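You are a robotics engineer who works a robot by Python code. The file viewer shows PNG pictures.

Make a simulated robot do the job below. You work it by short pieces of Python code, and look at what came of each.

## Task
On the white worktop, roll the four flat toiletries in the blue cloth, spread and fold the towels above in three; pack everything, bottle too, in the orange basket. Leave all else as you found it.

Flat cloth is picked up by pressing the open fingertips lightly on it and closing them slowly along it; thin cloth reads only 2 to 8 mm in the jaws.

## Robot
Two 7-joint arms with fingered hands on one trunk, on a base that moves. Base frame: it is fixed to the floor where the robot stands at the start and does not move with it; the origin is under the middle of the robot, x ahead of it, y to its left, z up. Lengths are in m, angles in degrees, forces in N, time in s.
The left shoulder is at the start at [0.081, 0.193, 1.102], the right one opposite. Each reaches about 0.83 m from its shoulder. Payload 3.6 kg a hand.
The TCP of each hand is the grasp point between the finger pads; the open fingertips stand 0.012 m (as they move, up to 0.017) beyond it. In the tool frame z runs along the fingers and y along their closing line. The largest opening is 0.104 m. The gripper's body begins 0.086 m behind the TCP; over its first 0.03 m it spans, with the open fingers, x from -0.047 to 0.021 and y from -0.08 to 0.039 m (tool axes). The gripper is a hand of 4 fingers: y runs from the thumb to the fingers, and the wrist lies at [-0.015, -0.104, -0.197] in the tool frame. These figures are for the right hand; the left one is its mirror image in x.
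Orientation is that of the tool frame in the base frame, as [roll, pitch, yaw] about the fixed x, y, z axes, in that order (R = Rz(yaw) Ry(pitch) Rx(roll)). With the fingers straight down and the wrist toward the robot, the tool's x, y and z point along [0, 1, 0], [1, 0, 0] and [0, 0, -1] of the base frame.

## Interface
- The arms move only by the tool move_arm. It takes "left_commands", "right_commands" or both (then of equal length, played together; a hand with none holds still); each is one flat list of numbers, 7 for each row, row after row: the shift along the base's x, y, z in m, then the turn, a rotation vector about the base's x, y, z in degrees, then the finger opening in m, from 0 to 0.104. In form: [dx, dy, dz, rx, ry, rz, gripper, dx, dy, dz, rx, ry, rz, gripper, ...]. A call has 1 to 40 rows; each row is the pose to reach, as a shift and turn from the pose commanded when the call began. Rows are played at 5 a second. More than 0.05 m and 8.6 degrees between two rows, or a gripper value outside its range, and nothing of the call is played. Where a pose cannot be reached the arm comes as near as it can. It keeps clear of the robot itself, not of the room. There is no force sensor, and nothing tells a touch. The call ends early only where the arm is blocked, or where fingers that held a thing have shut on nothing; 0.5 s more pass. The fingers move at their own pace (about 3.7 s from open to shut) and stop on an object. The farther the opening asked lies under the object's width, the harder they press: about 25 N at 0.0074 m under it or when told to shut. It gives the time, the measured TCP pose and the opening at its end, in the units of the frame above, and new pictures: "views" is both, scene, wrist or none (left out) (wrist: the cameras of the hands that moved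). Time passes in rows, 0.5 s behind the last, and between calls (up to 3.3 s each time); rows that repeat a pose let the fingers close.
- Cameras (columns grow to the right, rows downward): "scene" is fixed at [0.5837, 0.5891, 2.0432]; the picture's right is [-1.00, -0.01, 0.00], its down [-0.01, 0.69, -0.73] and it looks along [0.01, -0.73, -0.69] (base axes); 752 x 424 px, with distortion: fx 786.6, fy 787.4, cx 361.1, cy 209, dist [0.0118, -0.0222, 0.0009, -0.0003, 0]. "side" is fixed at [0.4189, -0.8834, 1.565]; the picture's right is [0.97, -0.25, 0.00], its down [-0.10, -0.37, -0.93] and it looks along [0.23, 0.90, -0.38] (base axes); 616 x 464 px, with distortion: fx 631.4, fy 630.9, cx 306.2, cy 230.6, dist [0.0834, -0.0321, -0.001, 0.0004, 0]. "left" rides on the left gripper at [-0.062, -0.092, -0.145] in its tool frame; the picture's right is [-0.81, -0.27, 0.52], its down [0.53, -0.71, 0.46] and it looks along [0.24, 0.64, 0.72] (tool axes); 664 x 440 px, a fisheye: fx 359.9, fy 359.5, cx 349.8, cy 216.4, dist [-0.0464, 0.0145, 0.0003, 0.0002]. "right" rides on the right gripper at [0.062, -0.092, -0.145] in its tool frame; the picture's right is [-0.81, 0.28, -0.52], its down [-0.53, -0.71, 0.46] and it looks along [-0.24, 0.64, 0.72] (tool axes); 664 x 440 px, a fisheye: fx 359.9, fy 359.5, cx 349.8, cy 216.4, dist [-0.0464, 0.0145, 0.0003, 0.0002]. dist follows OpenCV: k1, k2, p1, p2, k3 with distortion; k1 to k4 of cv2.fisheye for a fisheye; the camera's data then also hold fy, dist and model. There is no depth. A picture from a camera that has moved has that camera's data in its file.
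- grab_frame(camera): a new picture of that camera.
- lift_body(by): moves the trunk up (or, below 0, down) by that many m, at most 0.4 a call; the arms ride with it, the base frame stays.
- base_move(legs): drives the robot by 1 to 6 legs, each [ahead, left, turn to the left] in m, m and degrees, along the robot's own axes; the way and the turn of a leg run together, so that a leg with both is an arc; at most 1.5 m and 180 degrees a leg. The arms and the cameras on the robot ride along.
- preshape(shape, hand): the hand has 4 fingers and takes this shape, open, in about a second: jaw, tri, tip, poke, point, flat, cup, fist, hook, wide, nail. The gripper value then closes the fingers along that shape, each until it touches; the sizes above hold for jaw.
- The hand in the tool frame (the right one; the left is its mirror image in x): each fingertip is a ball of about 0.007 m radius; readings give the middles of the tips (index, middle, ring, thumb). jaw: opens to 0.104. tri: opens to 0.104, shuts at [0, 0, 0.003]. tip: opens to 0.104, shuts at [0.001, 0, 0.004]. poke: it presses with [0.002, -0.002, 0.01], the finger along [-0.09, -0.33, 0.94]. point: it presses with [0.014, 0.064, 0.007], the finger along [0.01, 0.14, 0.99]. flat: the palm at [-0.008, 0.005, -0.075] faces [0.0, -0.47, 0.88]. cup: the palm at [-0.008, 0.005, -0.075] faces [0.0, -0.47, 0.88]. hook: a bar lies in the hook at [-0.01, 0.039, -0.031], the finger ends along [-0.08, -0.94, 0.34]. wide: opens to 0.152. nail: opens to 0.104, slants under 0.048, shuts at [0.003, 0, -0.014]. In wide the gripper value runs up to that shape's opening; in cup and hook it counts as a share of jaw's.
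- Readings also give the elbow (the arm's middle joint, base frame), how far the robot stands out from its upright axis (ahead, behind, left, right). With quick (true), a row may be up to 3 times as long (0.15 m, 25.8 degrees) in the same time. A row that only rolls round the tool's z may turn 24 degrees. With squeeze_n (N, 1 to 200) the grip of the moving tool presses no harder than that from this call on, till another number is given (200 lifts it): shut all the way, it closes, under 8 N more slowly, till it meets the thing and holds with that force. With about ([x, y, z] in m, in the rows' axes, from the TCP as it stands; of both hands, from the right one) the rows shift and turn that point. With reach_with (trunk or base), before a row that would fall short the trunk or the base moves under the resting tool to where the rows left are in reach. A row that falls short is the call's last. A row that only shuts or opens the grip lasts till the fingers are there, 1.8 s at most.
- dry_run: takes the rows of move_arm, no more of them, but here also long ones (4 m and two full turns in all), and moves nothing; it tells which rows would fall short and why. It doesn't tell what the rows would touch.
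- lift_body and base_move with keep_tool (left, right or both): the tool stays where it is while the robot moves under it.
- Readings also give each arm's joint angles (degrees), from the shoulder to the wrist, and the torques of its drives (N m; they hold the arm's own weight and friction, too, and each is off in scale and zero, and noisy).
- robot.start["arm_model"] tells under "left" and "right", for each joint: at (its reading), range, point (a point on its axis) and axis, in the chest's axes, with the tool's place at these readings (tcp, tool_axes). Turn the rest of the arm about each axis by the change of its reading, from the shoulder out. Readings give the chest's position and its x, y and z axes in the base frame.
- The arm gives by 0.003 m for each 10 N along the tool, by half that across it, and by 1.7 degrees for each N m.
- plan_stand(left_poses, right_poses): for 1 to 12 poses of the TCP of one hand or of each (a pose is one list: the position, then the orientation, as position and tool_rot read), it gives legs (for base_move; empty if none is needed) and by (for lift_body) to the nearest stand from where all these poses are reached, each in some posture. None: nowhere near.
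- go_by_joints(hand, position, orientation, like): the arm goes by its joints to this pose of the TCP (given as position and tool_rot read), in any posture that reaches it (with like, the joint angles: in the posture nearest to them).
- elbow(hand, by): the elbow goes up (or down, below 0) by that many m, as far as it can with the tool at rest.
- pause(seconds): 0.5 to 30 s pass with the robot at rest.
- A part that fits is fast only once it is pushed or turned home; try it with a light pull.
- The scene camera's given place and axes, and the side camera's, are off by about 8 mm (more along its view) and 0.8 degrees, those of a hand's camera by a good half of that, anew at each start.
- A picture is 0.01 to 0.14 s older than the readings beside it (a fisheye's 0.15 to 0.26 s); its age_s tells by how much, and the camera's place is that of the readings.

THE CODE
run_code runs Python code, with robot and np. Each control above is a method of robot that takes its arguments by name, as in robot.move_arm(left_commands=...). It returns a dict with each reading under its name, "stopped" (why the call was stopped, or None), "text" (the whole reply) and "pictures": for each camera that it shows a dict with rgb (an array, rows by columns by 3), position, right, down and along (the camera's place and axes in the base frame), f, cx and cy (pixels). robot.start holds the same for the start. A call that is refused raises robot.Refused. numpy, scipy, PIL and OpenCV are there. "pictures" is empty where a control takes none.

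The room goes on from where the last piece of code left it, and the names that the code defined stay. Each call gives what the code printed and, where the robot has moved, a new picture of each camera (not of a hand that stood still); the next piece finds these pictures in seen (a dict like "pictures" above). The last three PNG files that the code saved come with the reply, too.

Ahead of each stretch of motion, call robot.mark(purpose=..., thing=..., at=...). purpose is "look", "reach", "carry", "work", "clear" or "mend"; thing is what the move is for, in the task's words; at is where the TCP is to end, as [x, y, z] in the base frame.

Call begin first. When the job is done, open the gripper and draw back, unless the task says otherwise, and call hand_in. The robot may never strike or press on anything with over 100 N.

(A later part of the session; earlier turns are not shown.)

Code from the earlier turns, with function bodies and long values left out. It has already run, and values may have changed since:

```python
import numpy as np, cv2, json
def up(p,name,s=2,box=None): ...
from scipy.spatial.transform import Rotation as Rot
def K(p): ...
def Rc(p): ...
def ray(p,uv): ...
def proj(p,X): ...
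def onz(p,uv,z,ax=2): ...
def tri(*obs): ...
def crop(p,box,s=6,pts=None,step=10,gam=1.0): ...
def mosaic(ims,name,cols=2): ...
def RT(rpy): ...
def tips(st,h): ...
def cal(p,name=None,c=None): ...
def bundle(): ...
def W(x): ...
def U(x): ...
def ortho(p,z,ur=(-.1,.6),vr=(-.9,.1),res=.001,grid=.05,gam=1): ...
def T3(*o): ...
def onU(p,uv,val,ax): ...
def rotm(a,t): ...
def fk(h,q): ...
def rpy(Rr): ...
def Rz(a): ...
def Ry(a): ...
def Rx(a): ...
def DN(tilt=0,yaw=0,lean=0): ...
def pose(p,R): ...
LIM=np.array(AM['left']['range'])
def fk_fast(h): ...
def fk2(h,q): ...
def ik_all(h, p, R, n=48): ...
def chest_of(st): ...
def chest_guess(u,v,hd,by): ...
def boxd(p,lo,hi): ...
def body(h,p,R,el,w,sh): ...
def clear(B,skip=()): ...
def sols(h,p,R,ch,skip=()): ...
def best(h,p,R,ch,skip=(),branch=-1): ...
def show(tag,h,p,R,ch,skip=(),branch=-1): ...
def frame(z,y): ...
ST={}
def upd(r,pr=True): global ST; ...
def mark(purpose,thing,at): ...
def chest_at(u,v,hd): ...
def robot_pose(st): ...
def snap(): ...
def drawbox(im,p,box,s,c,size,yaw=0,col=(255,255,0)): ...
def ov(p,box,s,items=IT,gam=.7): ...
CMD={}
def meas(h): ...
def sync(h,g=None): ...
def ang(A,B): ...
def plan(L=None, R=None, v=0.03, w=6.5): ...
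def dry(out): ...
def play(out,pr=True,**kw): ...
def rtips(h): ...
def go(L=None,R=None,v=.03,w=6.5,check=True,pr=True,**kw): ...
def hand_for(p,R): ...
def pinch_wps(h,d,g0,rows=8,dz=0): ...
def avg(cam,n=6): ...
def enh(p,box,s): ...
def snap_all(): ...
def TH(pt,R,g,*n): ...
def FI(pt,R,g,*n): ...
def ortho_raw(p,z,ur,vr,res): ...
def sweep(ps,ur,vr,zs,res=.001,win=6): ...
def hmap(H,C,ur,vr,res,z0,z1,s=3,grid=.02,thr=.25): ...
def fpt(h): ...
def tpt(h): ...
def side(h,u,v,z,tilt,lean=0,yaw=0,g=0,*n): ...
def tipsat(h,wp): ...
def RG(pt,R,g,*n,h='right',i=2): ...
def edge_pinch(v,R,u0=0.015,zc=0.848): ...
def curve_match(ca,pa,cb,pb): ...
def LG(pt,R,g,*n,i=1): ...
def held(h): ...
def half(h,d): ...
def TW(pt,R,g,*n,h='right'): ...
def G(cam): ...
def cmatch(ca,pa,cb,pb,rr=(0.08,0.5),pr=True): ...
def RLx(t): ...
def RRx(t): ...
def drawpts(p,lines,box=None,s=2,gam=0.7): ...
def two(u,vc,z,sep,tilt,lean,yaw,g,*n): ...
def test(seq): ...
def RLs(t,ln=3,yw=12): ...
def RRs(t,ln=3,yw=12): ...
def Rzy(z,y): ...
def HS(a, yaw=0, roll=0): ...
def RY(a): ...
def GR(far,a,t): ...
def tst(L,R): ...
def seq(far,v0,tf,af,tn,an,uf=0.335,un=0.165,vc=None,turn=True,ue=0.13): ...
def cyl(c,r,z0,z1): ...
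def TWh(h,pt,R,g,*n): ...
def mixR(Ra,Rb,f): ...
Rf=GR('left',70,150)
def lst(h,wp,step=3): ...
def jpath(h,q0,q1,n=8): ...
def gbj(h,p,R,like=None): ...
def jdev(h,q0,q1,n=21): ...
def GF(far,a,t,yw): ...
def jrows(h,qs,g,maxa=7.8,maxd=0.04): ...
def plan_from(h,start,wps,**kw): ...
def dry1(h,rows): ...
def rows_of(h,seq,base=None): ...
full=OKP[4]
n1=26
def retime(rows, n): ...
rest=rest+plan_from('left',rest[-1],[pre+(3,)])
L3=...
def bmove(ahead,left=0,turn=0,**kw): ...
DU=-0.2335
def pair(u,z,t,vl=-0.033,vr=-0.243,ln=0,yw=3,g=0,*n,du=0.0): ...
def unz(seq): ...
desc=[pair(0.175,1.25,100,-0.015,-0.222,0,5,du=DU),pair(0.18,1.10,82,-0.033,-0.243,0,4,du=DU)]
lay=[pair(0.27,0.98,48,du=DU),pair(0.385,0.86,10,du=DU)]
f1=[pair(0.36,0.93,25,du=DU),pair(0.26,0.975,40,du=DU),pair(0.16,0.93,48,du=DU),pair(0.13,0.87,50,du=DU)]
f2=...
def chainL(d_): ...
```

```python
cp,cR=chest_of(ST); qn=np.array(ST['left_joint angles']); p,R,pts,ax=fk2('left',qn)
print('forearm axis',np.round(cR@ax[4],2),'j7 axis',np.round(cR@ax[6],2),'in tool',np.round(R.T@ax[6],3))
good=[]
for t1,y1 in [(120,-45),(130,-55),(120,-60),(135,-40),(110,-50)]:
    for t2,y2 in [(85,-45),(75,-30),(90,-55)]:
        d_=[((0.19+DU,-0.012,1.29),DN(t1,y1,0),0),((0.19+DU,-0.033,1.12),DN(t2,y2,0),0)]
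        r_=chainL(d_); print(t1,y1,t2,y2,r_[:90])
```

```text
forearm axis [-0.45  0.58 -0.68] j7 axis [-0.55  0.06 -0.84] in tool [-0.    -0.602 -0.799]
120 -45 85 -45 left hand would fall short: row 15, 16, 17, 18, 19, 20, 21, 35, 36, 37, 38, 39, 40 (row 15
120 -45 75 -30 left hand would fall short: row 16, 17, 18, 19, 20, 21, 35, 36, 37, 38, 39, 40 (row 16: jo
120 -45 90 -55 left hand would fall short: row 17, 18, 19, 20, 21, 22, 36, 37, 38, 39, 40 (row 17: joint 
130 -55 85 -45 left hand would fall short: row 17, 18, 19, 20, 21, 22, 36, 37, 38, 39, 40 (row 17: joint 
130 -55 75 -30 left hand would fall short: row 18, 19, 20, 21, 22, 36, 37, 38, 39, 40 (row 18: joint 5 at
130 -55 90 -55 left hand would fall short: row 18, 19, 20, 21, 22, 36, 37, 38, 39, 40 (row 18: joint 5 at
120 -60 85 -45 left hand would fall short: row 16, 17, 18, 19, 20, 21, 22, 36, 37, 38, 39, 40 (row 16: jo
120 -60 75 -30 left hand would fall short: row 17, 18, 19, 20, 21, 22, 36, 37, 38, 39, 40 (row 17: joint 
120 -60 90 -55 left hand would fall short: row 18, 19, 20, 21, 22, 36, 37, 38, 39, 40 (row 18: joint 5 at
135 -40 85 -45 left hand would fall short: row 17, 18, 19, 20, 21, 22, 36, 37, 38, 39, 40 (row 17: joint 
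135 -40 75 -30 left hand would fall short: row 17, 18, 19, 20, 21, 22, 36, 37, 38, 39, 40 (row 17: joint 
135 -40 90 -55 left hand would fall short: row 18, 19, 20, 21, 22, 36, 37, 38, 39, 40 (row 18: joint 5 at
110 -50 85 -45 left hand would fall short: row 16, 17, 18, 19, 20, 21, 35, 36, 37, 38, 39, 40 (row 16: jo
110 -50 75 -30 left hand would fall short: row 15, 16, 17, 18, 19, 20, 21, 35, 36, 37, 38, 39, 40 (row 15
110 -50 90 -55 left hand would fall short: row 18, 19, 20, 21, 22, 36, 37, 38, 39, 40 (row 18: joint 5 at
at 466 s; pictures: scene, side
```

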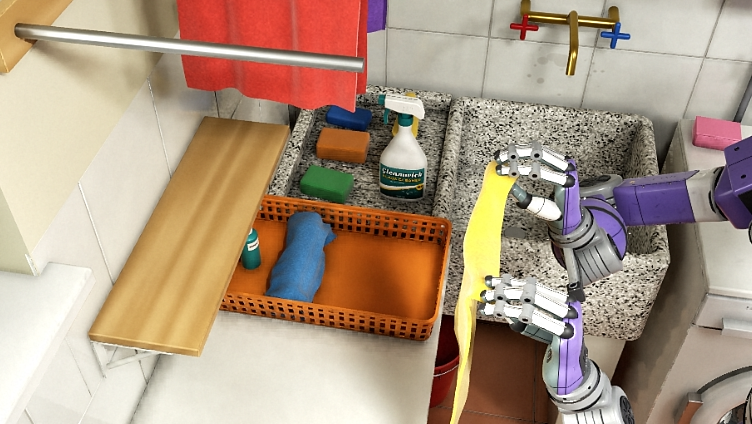

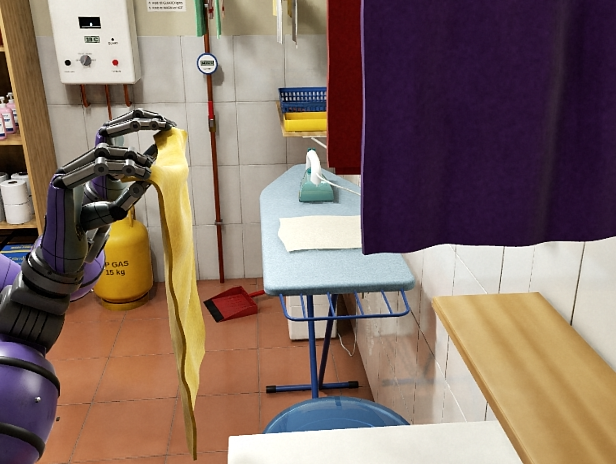

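```python
def track(h,q,rows,start,cpR=None,lam=0.02,Wt=None,kc=0.0,sub=3):
    cp,cR=cpR or chest_of(ST); q=np.array(q,float); Wt=np.ones(7) if Wt is None else np.array(Wt,float)
    p_,R_,_,_=fk2(h,q); dp=(cp+cR@p_)-start[0]; dR=(cR@R_)@start[1].T
    prev=start; Q=[]; mid=LIM.mean(1); rng=(LIM[:,1]-LIM[:,0])/2
    for r_ in rows:
        for f in np.arange(1,sub+1)/sub:
            pt=cR.T@(prev[0]*(1-f)+r_[0]*f+dp-cp); Rt_=cR.T@dR@mixR(prev[1],r_[1],f)
            for it in range(2):
                p,R,pts,ax=fk2(h,q); e=np.r_[pt-p,0.3*Rot.from_matrix(Rt_@R.T).as_rotvec()]
                J=np.r_[np.cross(ax,p-pts).T,0.3*ax.T]/Wt
                Ji=J.T@np.linalg.inv(J@J.T+lam**2*np.eye(6)); dq=Ji@e
                if kc: dq+=(np.eye(7)-np.linalg.pinv(J)@J)@(-kc*((q-mid)/rng)**3)
                q=np.clip(q+np.degrees(dq/Wt),LIM[:,0],LIM[:,1])
        Q.append(q.copy()); prev=r_
    return np.array(Q)
cpR0=(np.array([-0.2647,-0.1665,1.2652]),chest_of(ST)[1])
st=[np.array([0.3544,-0.0787,1.4077]),Rf,0]
rows=plan_from('left',st,L3)
for lam in (0.005,0.02):
    for kc in (0,0.02,0.1):
        print(lam,kc,np.round(track('left',[81,11,-45,60,64,62,50],rows,st,cpR0,lam,kc=kc)[-1]),'seen [37,35,-16,138,104,32,-85]')
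st=[np.array([0.3159,-0.0693,1.2511]),full[n1-1][1],0]
for kc in (0,0.02,0.1): print(np.round(track('left',[88,44,-86,112,-54,-56,2],rest,st,cpR0,0.01,kc=kc)[-1]),'seen [76,11,-45,60,61,66,52]')
```

```text
0.005 0 [ 36.  32. -14. 137. 104.  29. -85.] seen [37,35,-16,138,104,32,-85]
0.005 0.02 [ 34.  23.  -9. 137. 107.  19. -92.] seen [37,35,-16,138,104,32,-85]
0.005 0.1 [ 33.   0.   3. 137.  49.  -7. -42.] seen [37,35,-16,138,104,32,-85]
0.02 0 [ 36.  32. -14. 137. 104.  29. -85.] seen [37,35,-16,138,104,32,-85]
0.02 0.02 [ 34.  23.  -9. 137. 106.  19. -91.] seen [37,35,-16,138,104,32,-85]
0.02 0.1 [ 33.   0.   3. 137.  49.  -7. -41.] seen [37,35,-16,138,104,32,-85]
[ 69. -21.  20.  60. -23.  54.  91.] seen [76,11,-45,60,61,66,52]
[ 67. -14.   6.  60.  -5.  52.  82.] seen [76,11,-45,60,61,66,52]
[ 68.  -2. -15.  60.  26.  55.  66.] seen [76,11,-45,60,61,66,52]
at 466 s; pictures: none, as the robot has not moved
```

```python
stL=[np.array(CMD['left'][0]),CMD['left'][1],0]; found=[]
for t1 in (105,115,125):
    s=''
    for y1 in (-20,-26,-32,-38,-44,-50,-56,-62):
        d_=[((0.185+DU,-0.012,1.29),DN(t1,y1,0),0),((0.19+DU,-0.033,1.12),DN(80,y1*0.7,0),0)]
        rows=plan(d_+unz(lay)[0],None)['left']; Q=track('left',qn,rows,stL,None,0.01,sub=2)
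        s+=' | %d: q5 %d q6 %d min|q6| %d'%(y1,Q[-1,4],Q[-1,5],np.abs(Q[:,5]).min())
        if Q[-1,5]<0: found.append((t1,y1,d_))
    print(t1,s)
for t1,y1,d_ in found: print(t1,y1,chainL(d_)[:90])
```

```text
105  | -20: q5 164 q6 53 min|q6| 23 | -26: q5 164 q6 53 min|q6| 17 | -32: q5 164 q6 53 min|q6| 12 | -38: q5 164 q6 53 min|q6| 13 | -44: q5 164 q6 53 min|q6| 3 | -50: q5 -15 q6 -48 min|q6| 8 | -56: q5 -15 q6 -48 min|q6| 0 | -62: q5 -14 q6 -48 min|q6| 6
115  | -20: q5 164 q6 53 min|q6| 23 | -26: q5 164 q6 53 min|q6| 21 | -32: q5 164 q6 53 min|q6| 18 | -38: q5 164 q6 53 min|q6| 17 | -44: q5 164 q6 53 min|q6| 12 | -50: q5 164 q6 53 min|q6| 12 | -56: q5 -15 q6 -48 min|q6| 2 | -62: q5 -14 q6 -48 min|q6| 7
125  | -20: q5 164 q6 53 min|q6| 24 | -26: q5 164 q6 53 min|q6| 22 | -32: q5 164 q6 53 min|q6| 21 | -38: q5 164 q6 53 min|q6| 20 | -44: q5 164 q6 53 min|q6| 17 | -50: q5 164 q6 53 min|q6| 15 | -56: q5 164 q6 53 min|q6| 8 | -62: q5 -15 q6 -48 min|q6| 8
105 -50 left hand would fall short: row 16, 17, 18, 19, 20, 21, 35, 36, 37, 38, 39, 40 (row 16: jo
105 -56 left hand would fall short: row 17, 18, 19, 20, 21, 35, 36, 37, 38, 39, 40 (row 17: joint 
105 -62 left hand would fall short: row 17, 18, 19, 20, 21, 22, 36, 37, 38, 39, 40 (row 17: joint 
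115 -56 left hand would fall short: row 17, 18, 19, 20, 21, 35, 36, 37, 38, 39, 40 (row 17: joint 
115 -62 left hand would fall short: row 16, 17, 18, 19, 20, 21, 22, 36, 37, 38, 39, 40 (row 16: jo
125 -62 left hand would fall short: row 18, 19, 20, 21, 22, 36, 37, 38, 39, 40 (row 18: joint 5 at
at 466 s; pictures: scene, side
```

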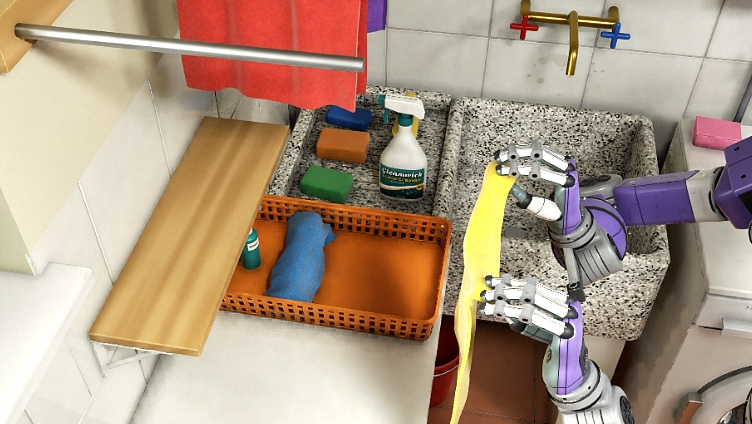

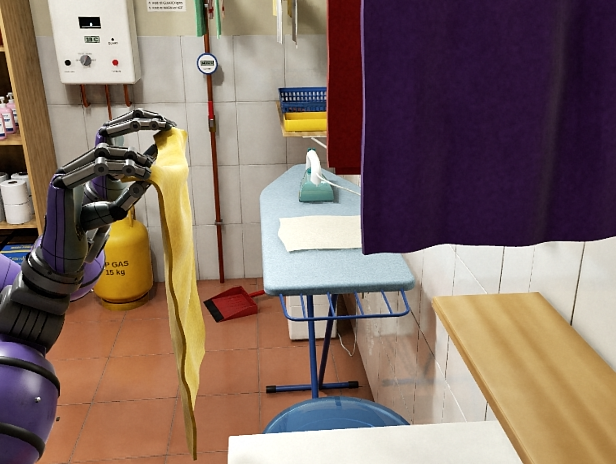

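```python
def chainL2(d_,extra=None):
    Lw=d_+unz(lay)[0]+[side('left',0.30+DU,-0.033,0.88,-15,0,3,0)]
    return dry1('left',plan(Lw,None,v=0.047,w=8)['left'])
for t1 in (90,105,125):
    s=''
    for y1,t2,y2 in ((-60,70,-60),(-70,80,-70),(-80,80,-70),(-70,60,-60),(-80,55,-55),(-55,55,-50)):
        d_=[((0.2+DU,-0.012,1.27),DN(t1,y1,0),0),((0.2+DU,-0.033,1.12),DN(t2,y2,0),0)]
        r_=chainL2(d_); s+=' | %s %s'%((y1,t2,y2),'OK' if 'every' in r_ else r_[r_.find('('):][:26])
    print(t1,s)
```

```text
90  | (-60, 70, -60) (row 22: joint 5 at its en | (-70, 80, -70) (row 26: joint 5 at its en | (-80, 80, -70) (row 27: joint 5 at its en | (-70, 60, -60) OK | (-80, 55, -55) OK | (-55, 55, -50) OK
105  | (-60, 70, -60) (row 23: joint 5 at its en | (-70, 80, -70) (row 25: joint 5 at its en | (-80, 80, -70) (row 27: joint 5 at its en | (-70, 60, -60) OK | (-80, 55, -55) OK | (-55, 55, -50) OK
125  | (-60, 70, -60) (row 25: joint 5 at its en | (-70, 80, -70) (row 28: joint 5 at its en | (-80, 80, -70) (row 29: joint 5 at its en | (-70, 60, -60) OK | (-80, 55, -55) OK | (-55, 55, -50) OK
at 466 s; pictures: scene, side
```

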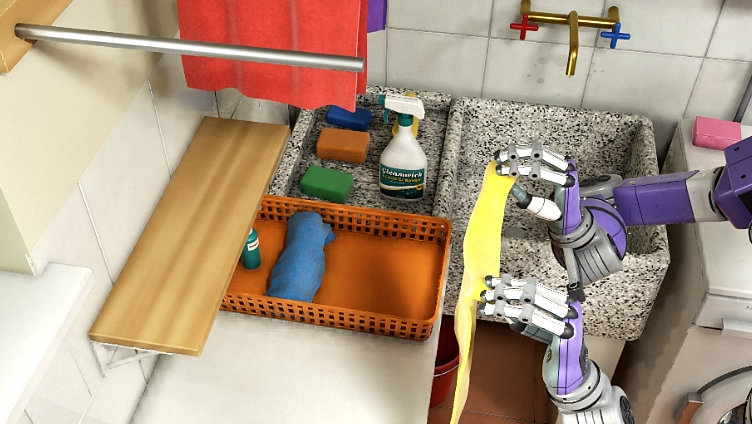

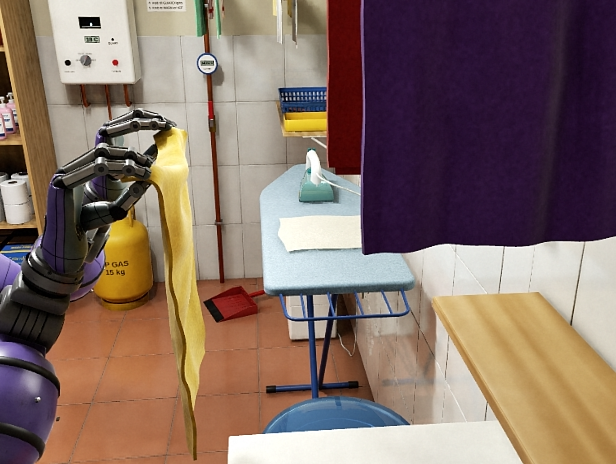

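```python
for t1,y1 in ((100,-20),(95,-35)):
  for z2 in (1.12,1.04):
    s=''
    for t2,y2 in ((60,-50),(55,-40),(50,-45),(45,-35),(40,-30),(40,-45)):
        d_=[((0.185+DU,-0.012,1.26),DN(t1,y1,0),0),((0.20+DU,-0.033,z2),DN(t2,y2,0),0)]
        r_=chainL2(d_); s+=' | %s %s'%((t2,y2),'OK' if 'every' in r_ else r_[r_.find('('):][:20])
    print(t1,y1,z2,s)
```

```text
100 -20 1.12  | (60, -50) OK | (55, -40) OK | (50, -45) (row 19: joint 5 at  | (45, -35) (row 16: joint 5 at  | (40, -30) (row 18: joint 5 at  | (40, -45) (row 20: joint 5 at 
100 -20 1.04  | (60, -50) (row 19: joint 5 at  | (55, -40) (row 17: joint 5 at  | (50, -45) OK | (45, -35) (row 16: joint 5 at  | (40, -30) (row 17: joint 5 at  | (40, -45) OK
95 -35 1.12  | (60, -50) OK | (55, -40) OK | (50, -45) OK | (45, -35) OK | (40, -30) OK | (40, -45) OK
95 -35 1.04  | (60, -50) (row 19: joint 5 at  | (55, -40) (row 18: joint 5 at  | (50, -45) OK | (45, -35) OK | (40, -30) OK | (40, -45) OK
at 466 s; pictures: scene, side
```

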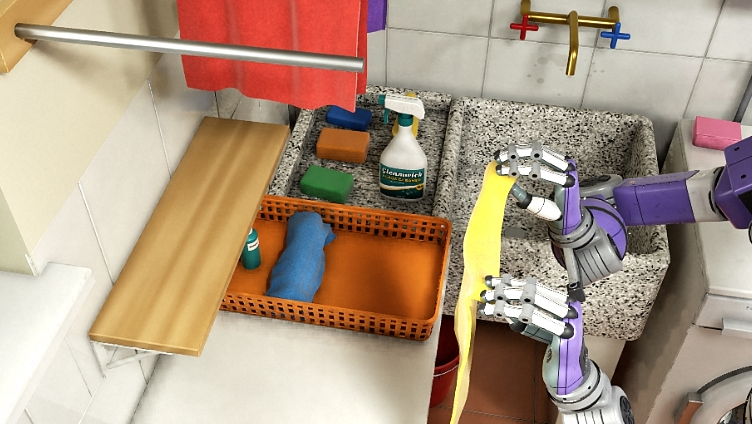

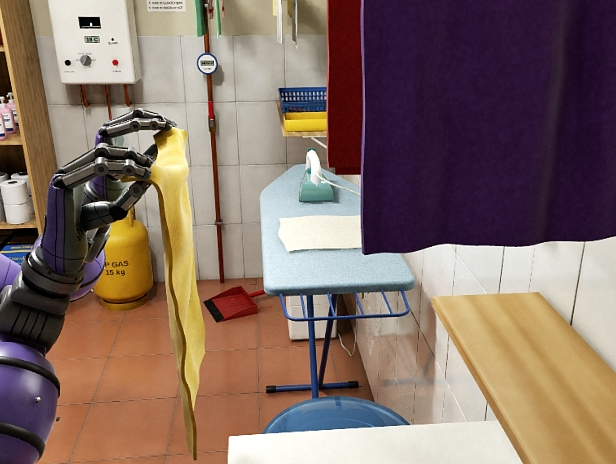

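```python
Ld=[((0.172+DU,-0.016,1.24),DN(93,-38,0),0),((0.205+DU,-0.033,1.11),DN(48,-40,0),0)]
Rd=[((0.172+DU,-0.222,1.24),DN(98,8,0),0),((0.205+DU,-0.243,1.11),DN(68,8,0),0)]
print(chainL2(Ld)[:80]); t=tst(Ld,Rd); print(t)
if 'every' in t and 'every' in chainL2(Ld):
    go(Ld,Rd,v=0.025,w=6,squeeze_n=18); print(held('left'),held('right'))
```

```text
every row is in reach left 
every row is in reach 
left joints allow a turn about the tool's z of : [210.0, -110.0]
right joints allow a turn about the tool's z of : [130.0, -300.0]
left [-0.029  -0.0327  1.1098] z [ 0.57 -0.48 -0.67] y [ 0.51 -0.43  0.74] open 0.0 q [27, 48, -9, 127, 64, -31, -7] el [-0.41  0.26  1.05]
right [-0.0288 -0.2428  1.1095] z [ 0.92  0.13 -0.37] y [0.37 0.05 0.93] open 0.0049 q [47, 44, -63, 132, -56, -63, 86] el [-0.35 -0.56  1.05]
0.0127 0.0138
at 469 s; pictures: scene, right, left, side
```

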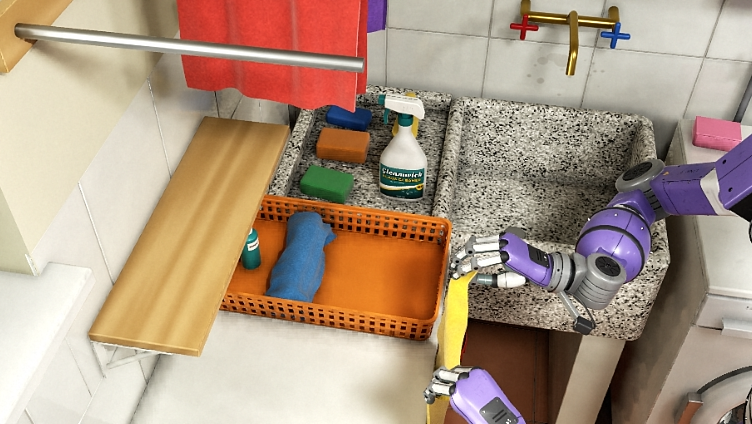

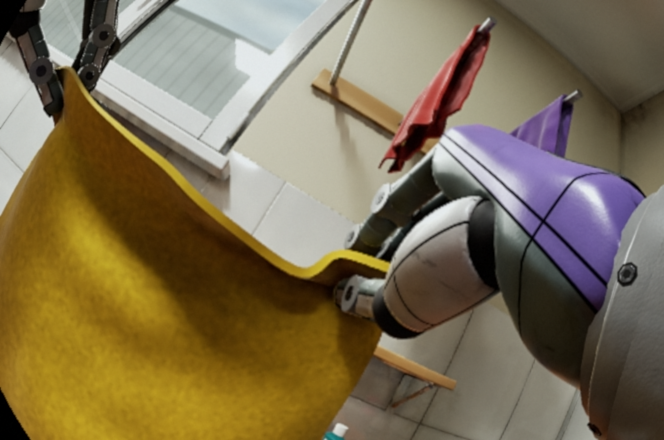

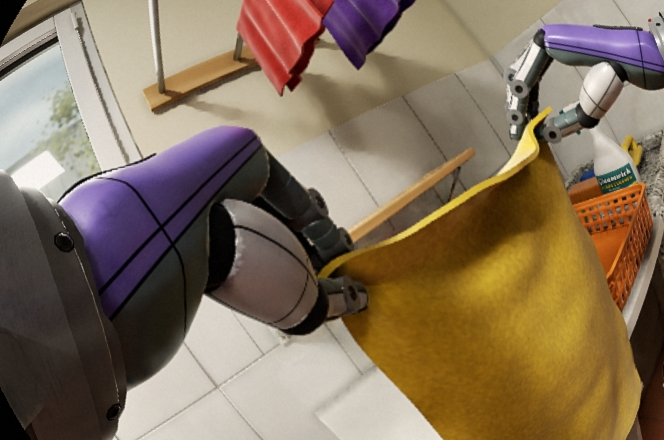

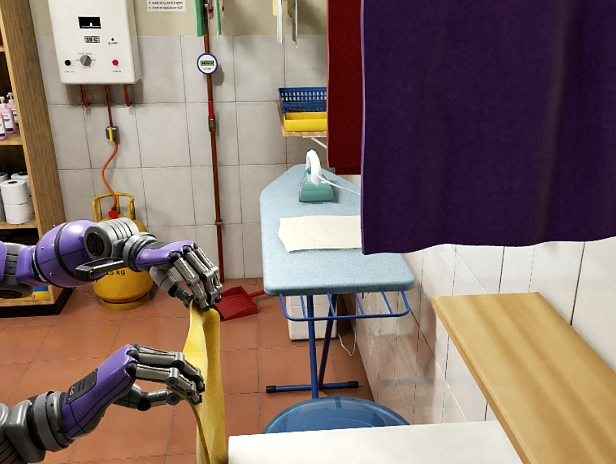

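```python
sq=[(side('left',0.215+DU,-0.033,1.02,42,0,22,0),side('right',0.215+DU,-0.243,1.02,52,0,5,0)),pair(0.235,0.925,30,du=DU)]
go(*unz(sq),v=0.025,squeeze_n=18); print(held('left'),held('right'))
bmove(0.2335); ch=chest_of(ST); print(held('left'),held('right'))
cl=G('left'); cr=G('right'); ps=G('scene')
mosaic([ortho(ps,0.845,(-0.08,0.42),(-0.34,-0.04),0.0008),ortho(cl,0.845,(-0.08,0.42),(-0.34,0.04),0.0008),ortho(cr,0.845,(-0.08,0.42),(-0.34,0.04),0.0008)],'d40_a.png',3)
```

```text
left joints allow a turn about the tool's z of : [290.0, -10.0]
right joints allow a turn about the tool's z of : [120.0, -90.0]
left [ 0.001  -0.0333  0.925 ] z [ 0.5  -0.03 -0.87] y [ 0.86 -0.05  0.5 ] open 0.0 q [18, 9, -13, 117, -8, -49, 17] el [-0.45  0.07  0.95]
right [ 0.0013 -0.2433  0.9248] z [ 0.5   0.03 -0.87] y [0.86 0.04 0.5 ] open 0.0049 q [51, 36, -65, 114, -18, -66, 74] el [-0.33 -0.52  1.04]
0.0127 0.0128
left [ 0.2351 -0.0355  0.9247] z [ 0.5  -0.03 -0.87] y [ 0.86 -0.05  0.5 ] open 0.0 q [18, 9, -13, 117, -8, -49, 17] el [-0.22  0.07  0.95]
right [ 0.2356 -0.2458  0.9249] z [ 0.5   0.03 -0.87] y [0.86 0.04 0.5 ] open 0.0049 q [51, 36, -65, 114, -18, -66, 74] el [-0.09 -0.52  1.04]
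base [-0.2867 -0.1673] -10.1
0.0127 0.0128
at 477 s; pictures: scene, right, left, side, d40_a.png
```

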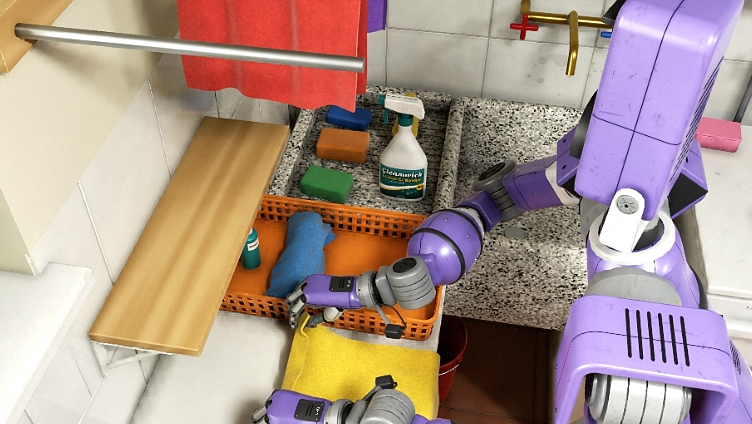

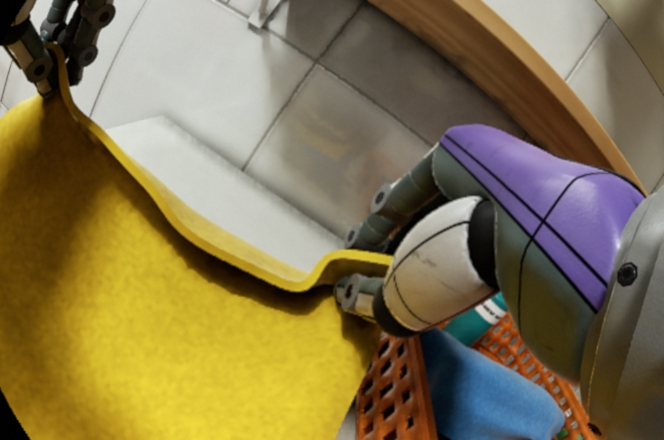

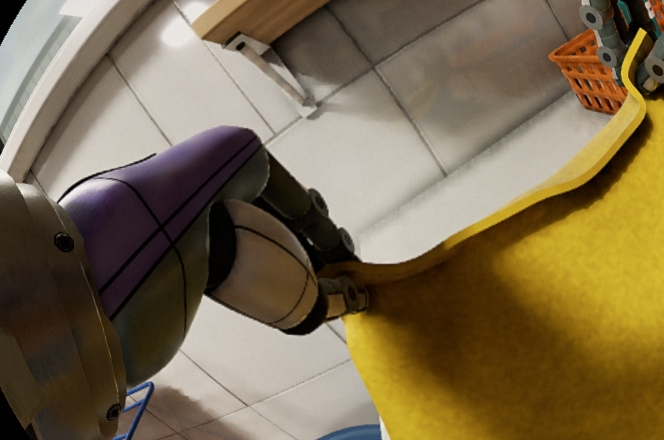

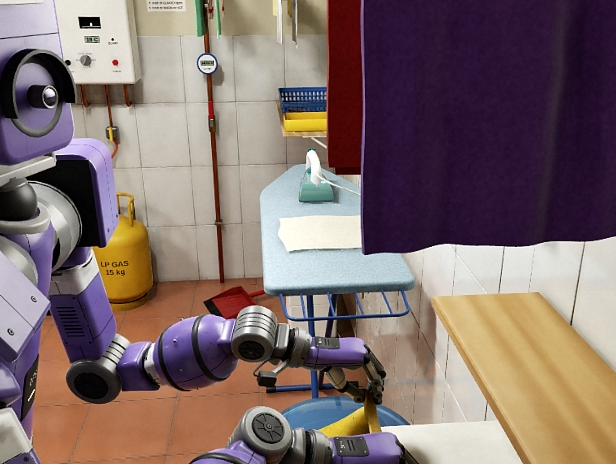

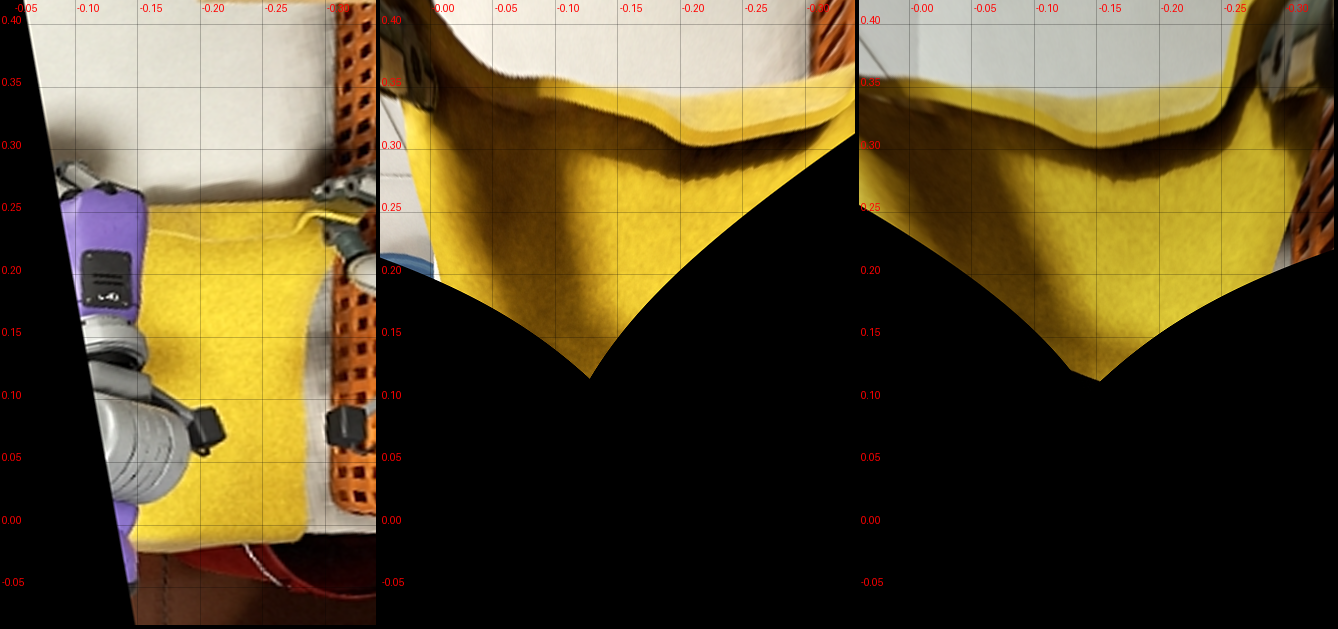

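```python
mark('work','yellow towel',(0.36,-0.236,0.858))
sq=[pair(0.29,0.885,16,-0.025,-0.238),pair(0.345,0.864,5,-0.021,-0.236,0,3,0,4)]
go(*unz(sq),v=0.02,squeeze_n=18); print(held('left'),held('right'))
cl=G('left'); cr=G('right'); ps=cal(avg('scene',2))
mosaic([ortho(ps,0.845,(-0.08,0.42),(-0.34,-0.04),0.0008),ortho(cl,0.845,(0.15,0.42),(-0.34,0.04),0.0008),crop(ps,(380,320,480,424),6)],'d41_a.png',3)
```

```text
left joints allow a turn about the tool's z of : [70.0, -80.0]
right joints allow a turn about the tool's z of : [70.0, -70.0]
left [ 0.345  -0.0209  0.864 ] z [ 0.09 -0.   -1.  ] y [ 0.99 -0.05  0.09] open 0.0 q [52, 12, -22, 74, 11, -61, 17] el [-0.05  0.08  1.02]
right [ 0.3447 -0.2356  0.865 ] z [ 0.09  0.   -1.  ] y [0.99 0.05 0.09] open 0.0049 q [70, 19, -64, 70, 22, -57, 50] el [-0.   -0.44  1.08]
0.012 0.0128
scene 1.3109370818279138
at 479 s; pictures: scene, right, left, side, d41_a.png
```

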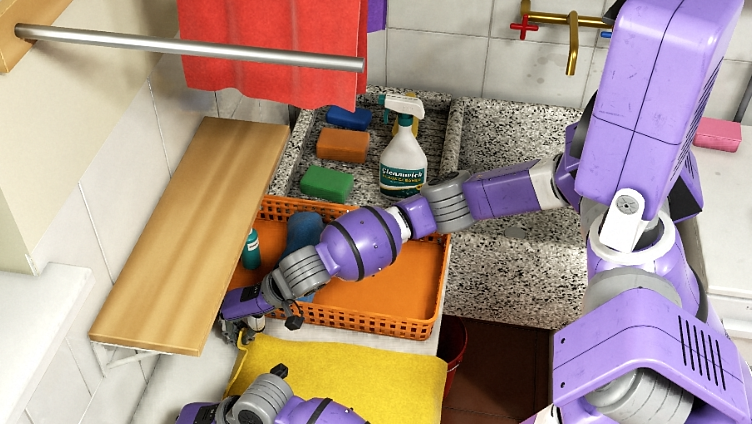

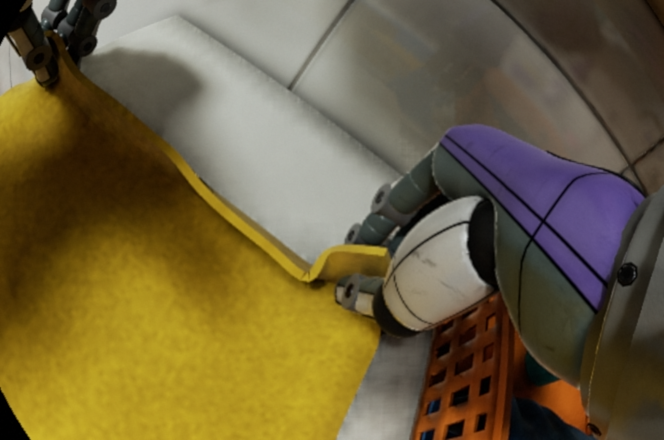

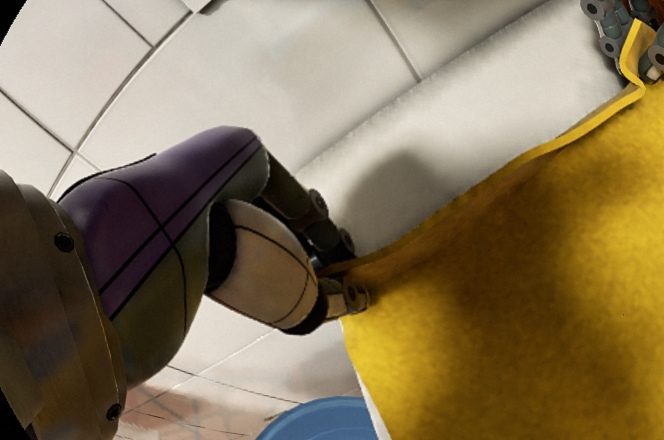

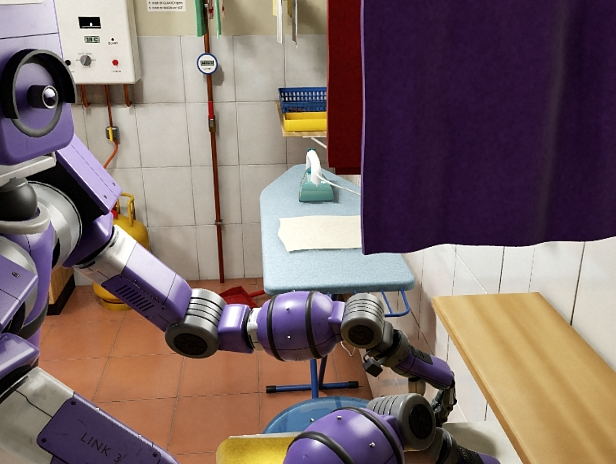

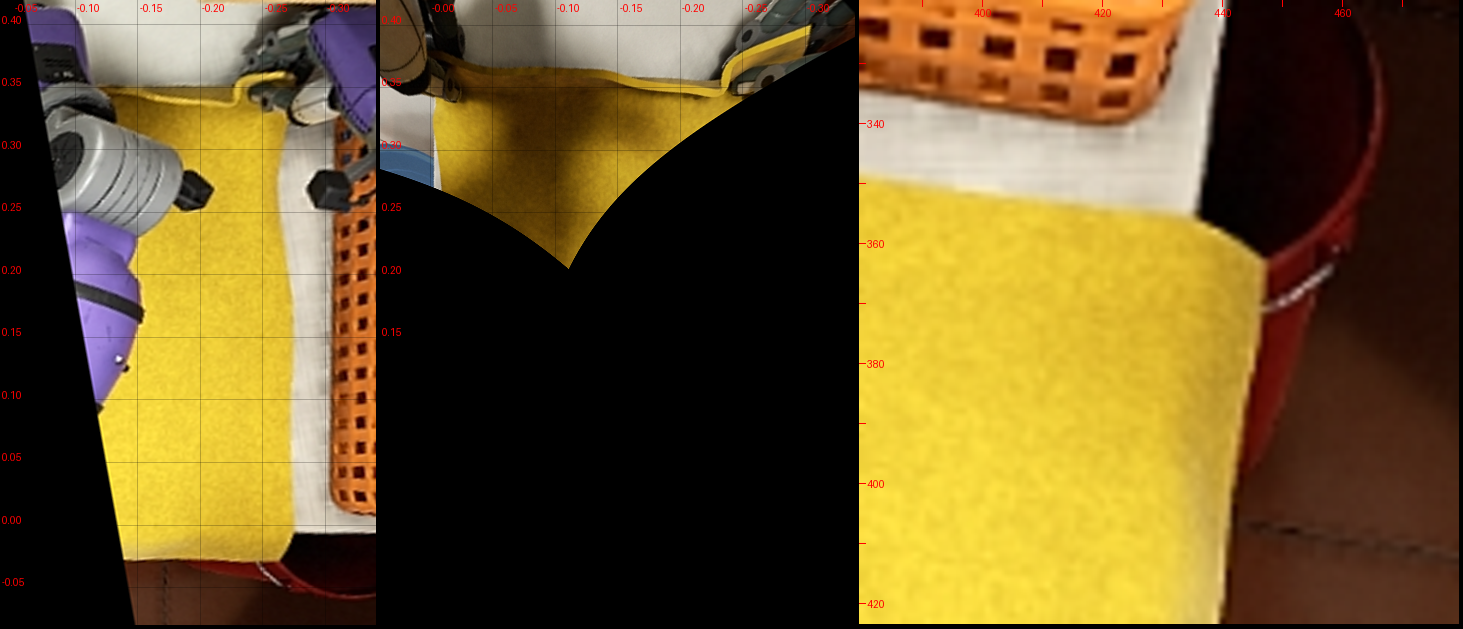

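```python
pd=cal(avg('side',3))
print(U(np.array(ps['position'])),U(np.array(pd['position'])))
ln=[[(0.05,-0.012,0.844),(-0.005,-0.012,0.844),(-0.027,-0.012,0.826)],[(-0.027,-0.012,0.826),(-0.027,-0.12,0.826)],[(-0.03,-0.012,0.80),(-0.03,-0.12,0.80)]]
mosaic([drawpts(pd,ln,(195,420,275,464),12,0.8),crop(ps,(420,340,465,424),9,gam=0.7)],'d42_a.png',2)
```

```text
side 1.2508688330347812
[-0.0253  0.5804  2.0378] [ 0.0532 -0.8954  1.5652]
at 479 s; pictures: d42_a.png
```

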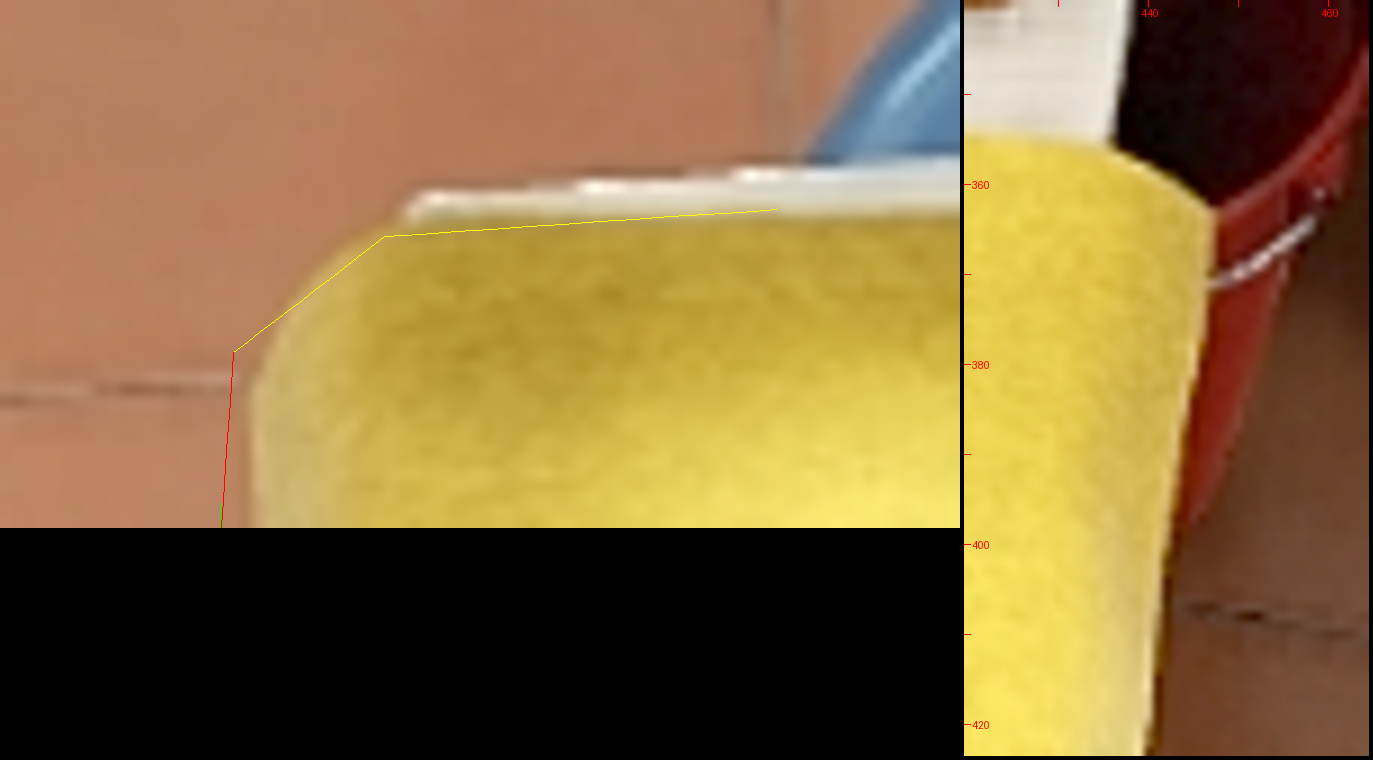

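```python
for q,v_ in (((180,461),-0.232),((194,460),-0.232),((184,388),0.018),((203,360),0.018)): print(q,np.round(onU(pd,q,v_,1),3))
print(rtips('left'),rtips('right'))
```

```text
(180, 461) [-0.051 -0.232  0.995]
(194, 460) [-0.033 -0.232  0.995]
(184, 388) [-0.073  0.018  0.93 ]
(203, 360) [-0.038  0.018  0.982]
[[ 0.3516 -0.0275  0.8606]
 [ 0.3482 -0.0096  0.8626]
 [ 0.3476  0.0057  0.8638]
 [ 0.3376 -0.0229  0.8606]] [[ 0.3535 -0.2284  0.8619]
 [ 0.3548 -0.2458  0.863 ]
 [ 0.3513 -0.2631  0.8646]
 [ 0.3409 -0.233   0.8633]]
at 479 s; pictures: none, as the robot has not moved
```

```python
go(*unz([pair(0.356,0.857,5,-0.021,-0.236,0,3,0,3)]),squeeze_n=18,pr=False)
ps=cal(avg('scene',2)); im0=ortho(ps,0.845,(-0.08,0.42),(-0.34,-0.04),0.0008)
vl,vr=-0.024,-0.238
sq=[pair(u,z,t,vl,vr,0,4) for u,z,t in [(0.340,0.895,12),(0.295,0.928,24),(0.24,0.938,34),(0.19,0.922,42),(0.156,0.89,45)]]+[pair(0.142,0.864,45,vl,vr,0,4,0,3)]
mark('work','yellow towel',(0.142,vr,0.864))
go(*unz(sq),v=0.02,squeeze_n=18); print(held('left'),held('right'))
cl=G('left'); cr=G('right'); ps=cal(avg('scene',2))
mosaic([im0,ortho(ps,0.85,(-0.08,0.42),(-0.34,-0.04),0.0008)],'d43_a.png',3)
```

```text
left joints allow a turn about the tool's z of : [60.0, -80.0]
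right joints allow a turn about the tool's z of : [60.0, -60.0]
scene 1.305143307573933
left joints allow a turn about the tool's z of : [310.0, 0.0]
right joints allow a turn about the tool's z of : [110.0, -310.0]
left [ 0.1423 -0.024   0.8642] z [ 0.7  -0.05 -0.71] y [ 0.71 -0.05  0.71] open 0.0 q [-7, 5, -7, 115, -38, -9, 39] el [-0.35  0.05  0.97]
right [ 0.141  -0.2375  0.8642] z [ 0.71  0.05 -0.71] y [0.71 0.05 0.71] open 0.0046 q [32, 37, -72, 112, -61, -65, 97] el [-0.18 -0.53  1.  ]
0.0127 0.0128
scene 1.3081060568044962
at 485 s; pictures: scene, right, left, side, d43_a.png
```

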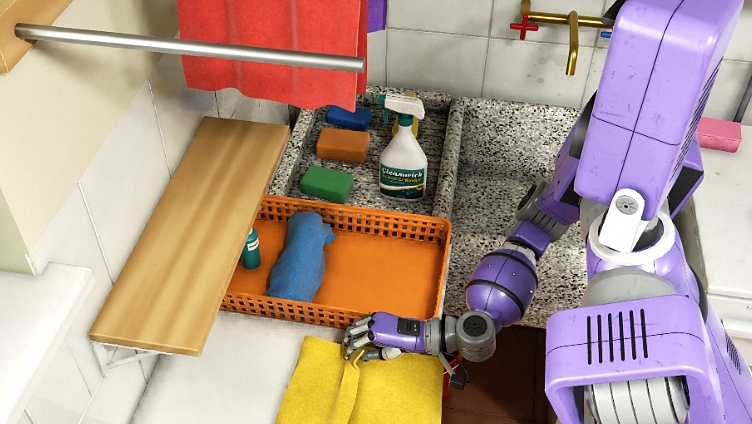

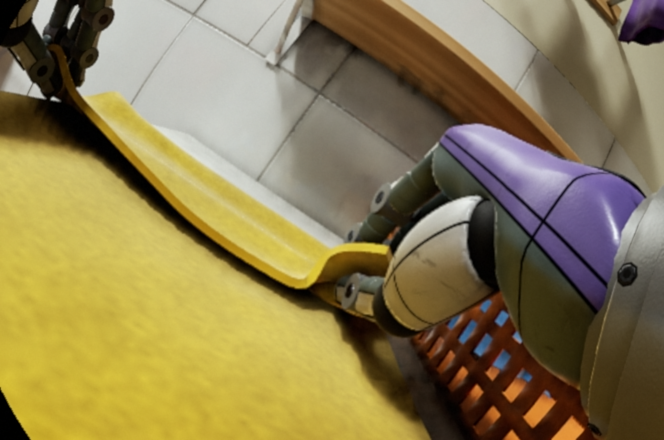

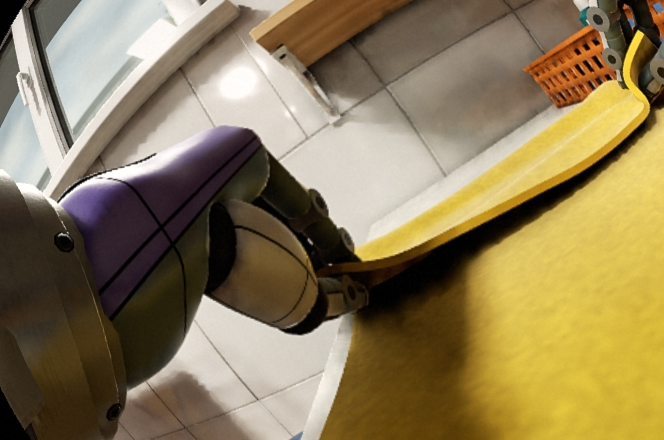

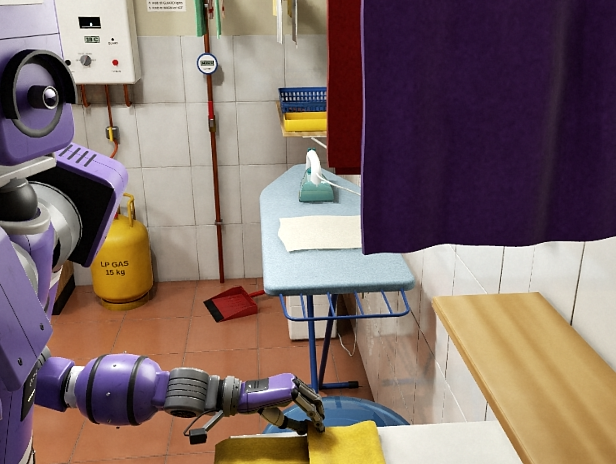

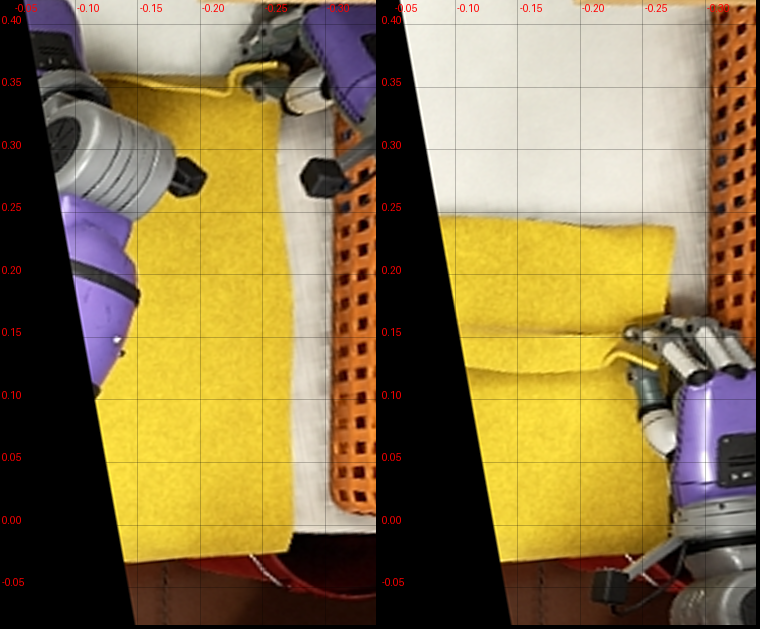

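```python
import inspect
ps=G('scene'); pd=G('side'); pl=G('left'); pr_=G('right')
from PIL import Image
o=ortho(ps,0.85,(-0.1,0.5),(-0.65,0.1),0.001,gam=0.8)
print(type(o))
mosaic([o,Image.fromarray(pd['rgb']),Image.fromarray(pl['rgb']),Image.fromarray(pr_['rgb'])],'e01_a.png',2)
```

```text
<class 'PIL.Image.Image'>
at 485 s; pictures: e01_a.png
```

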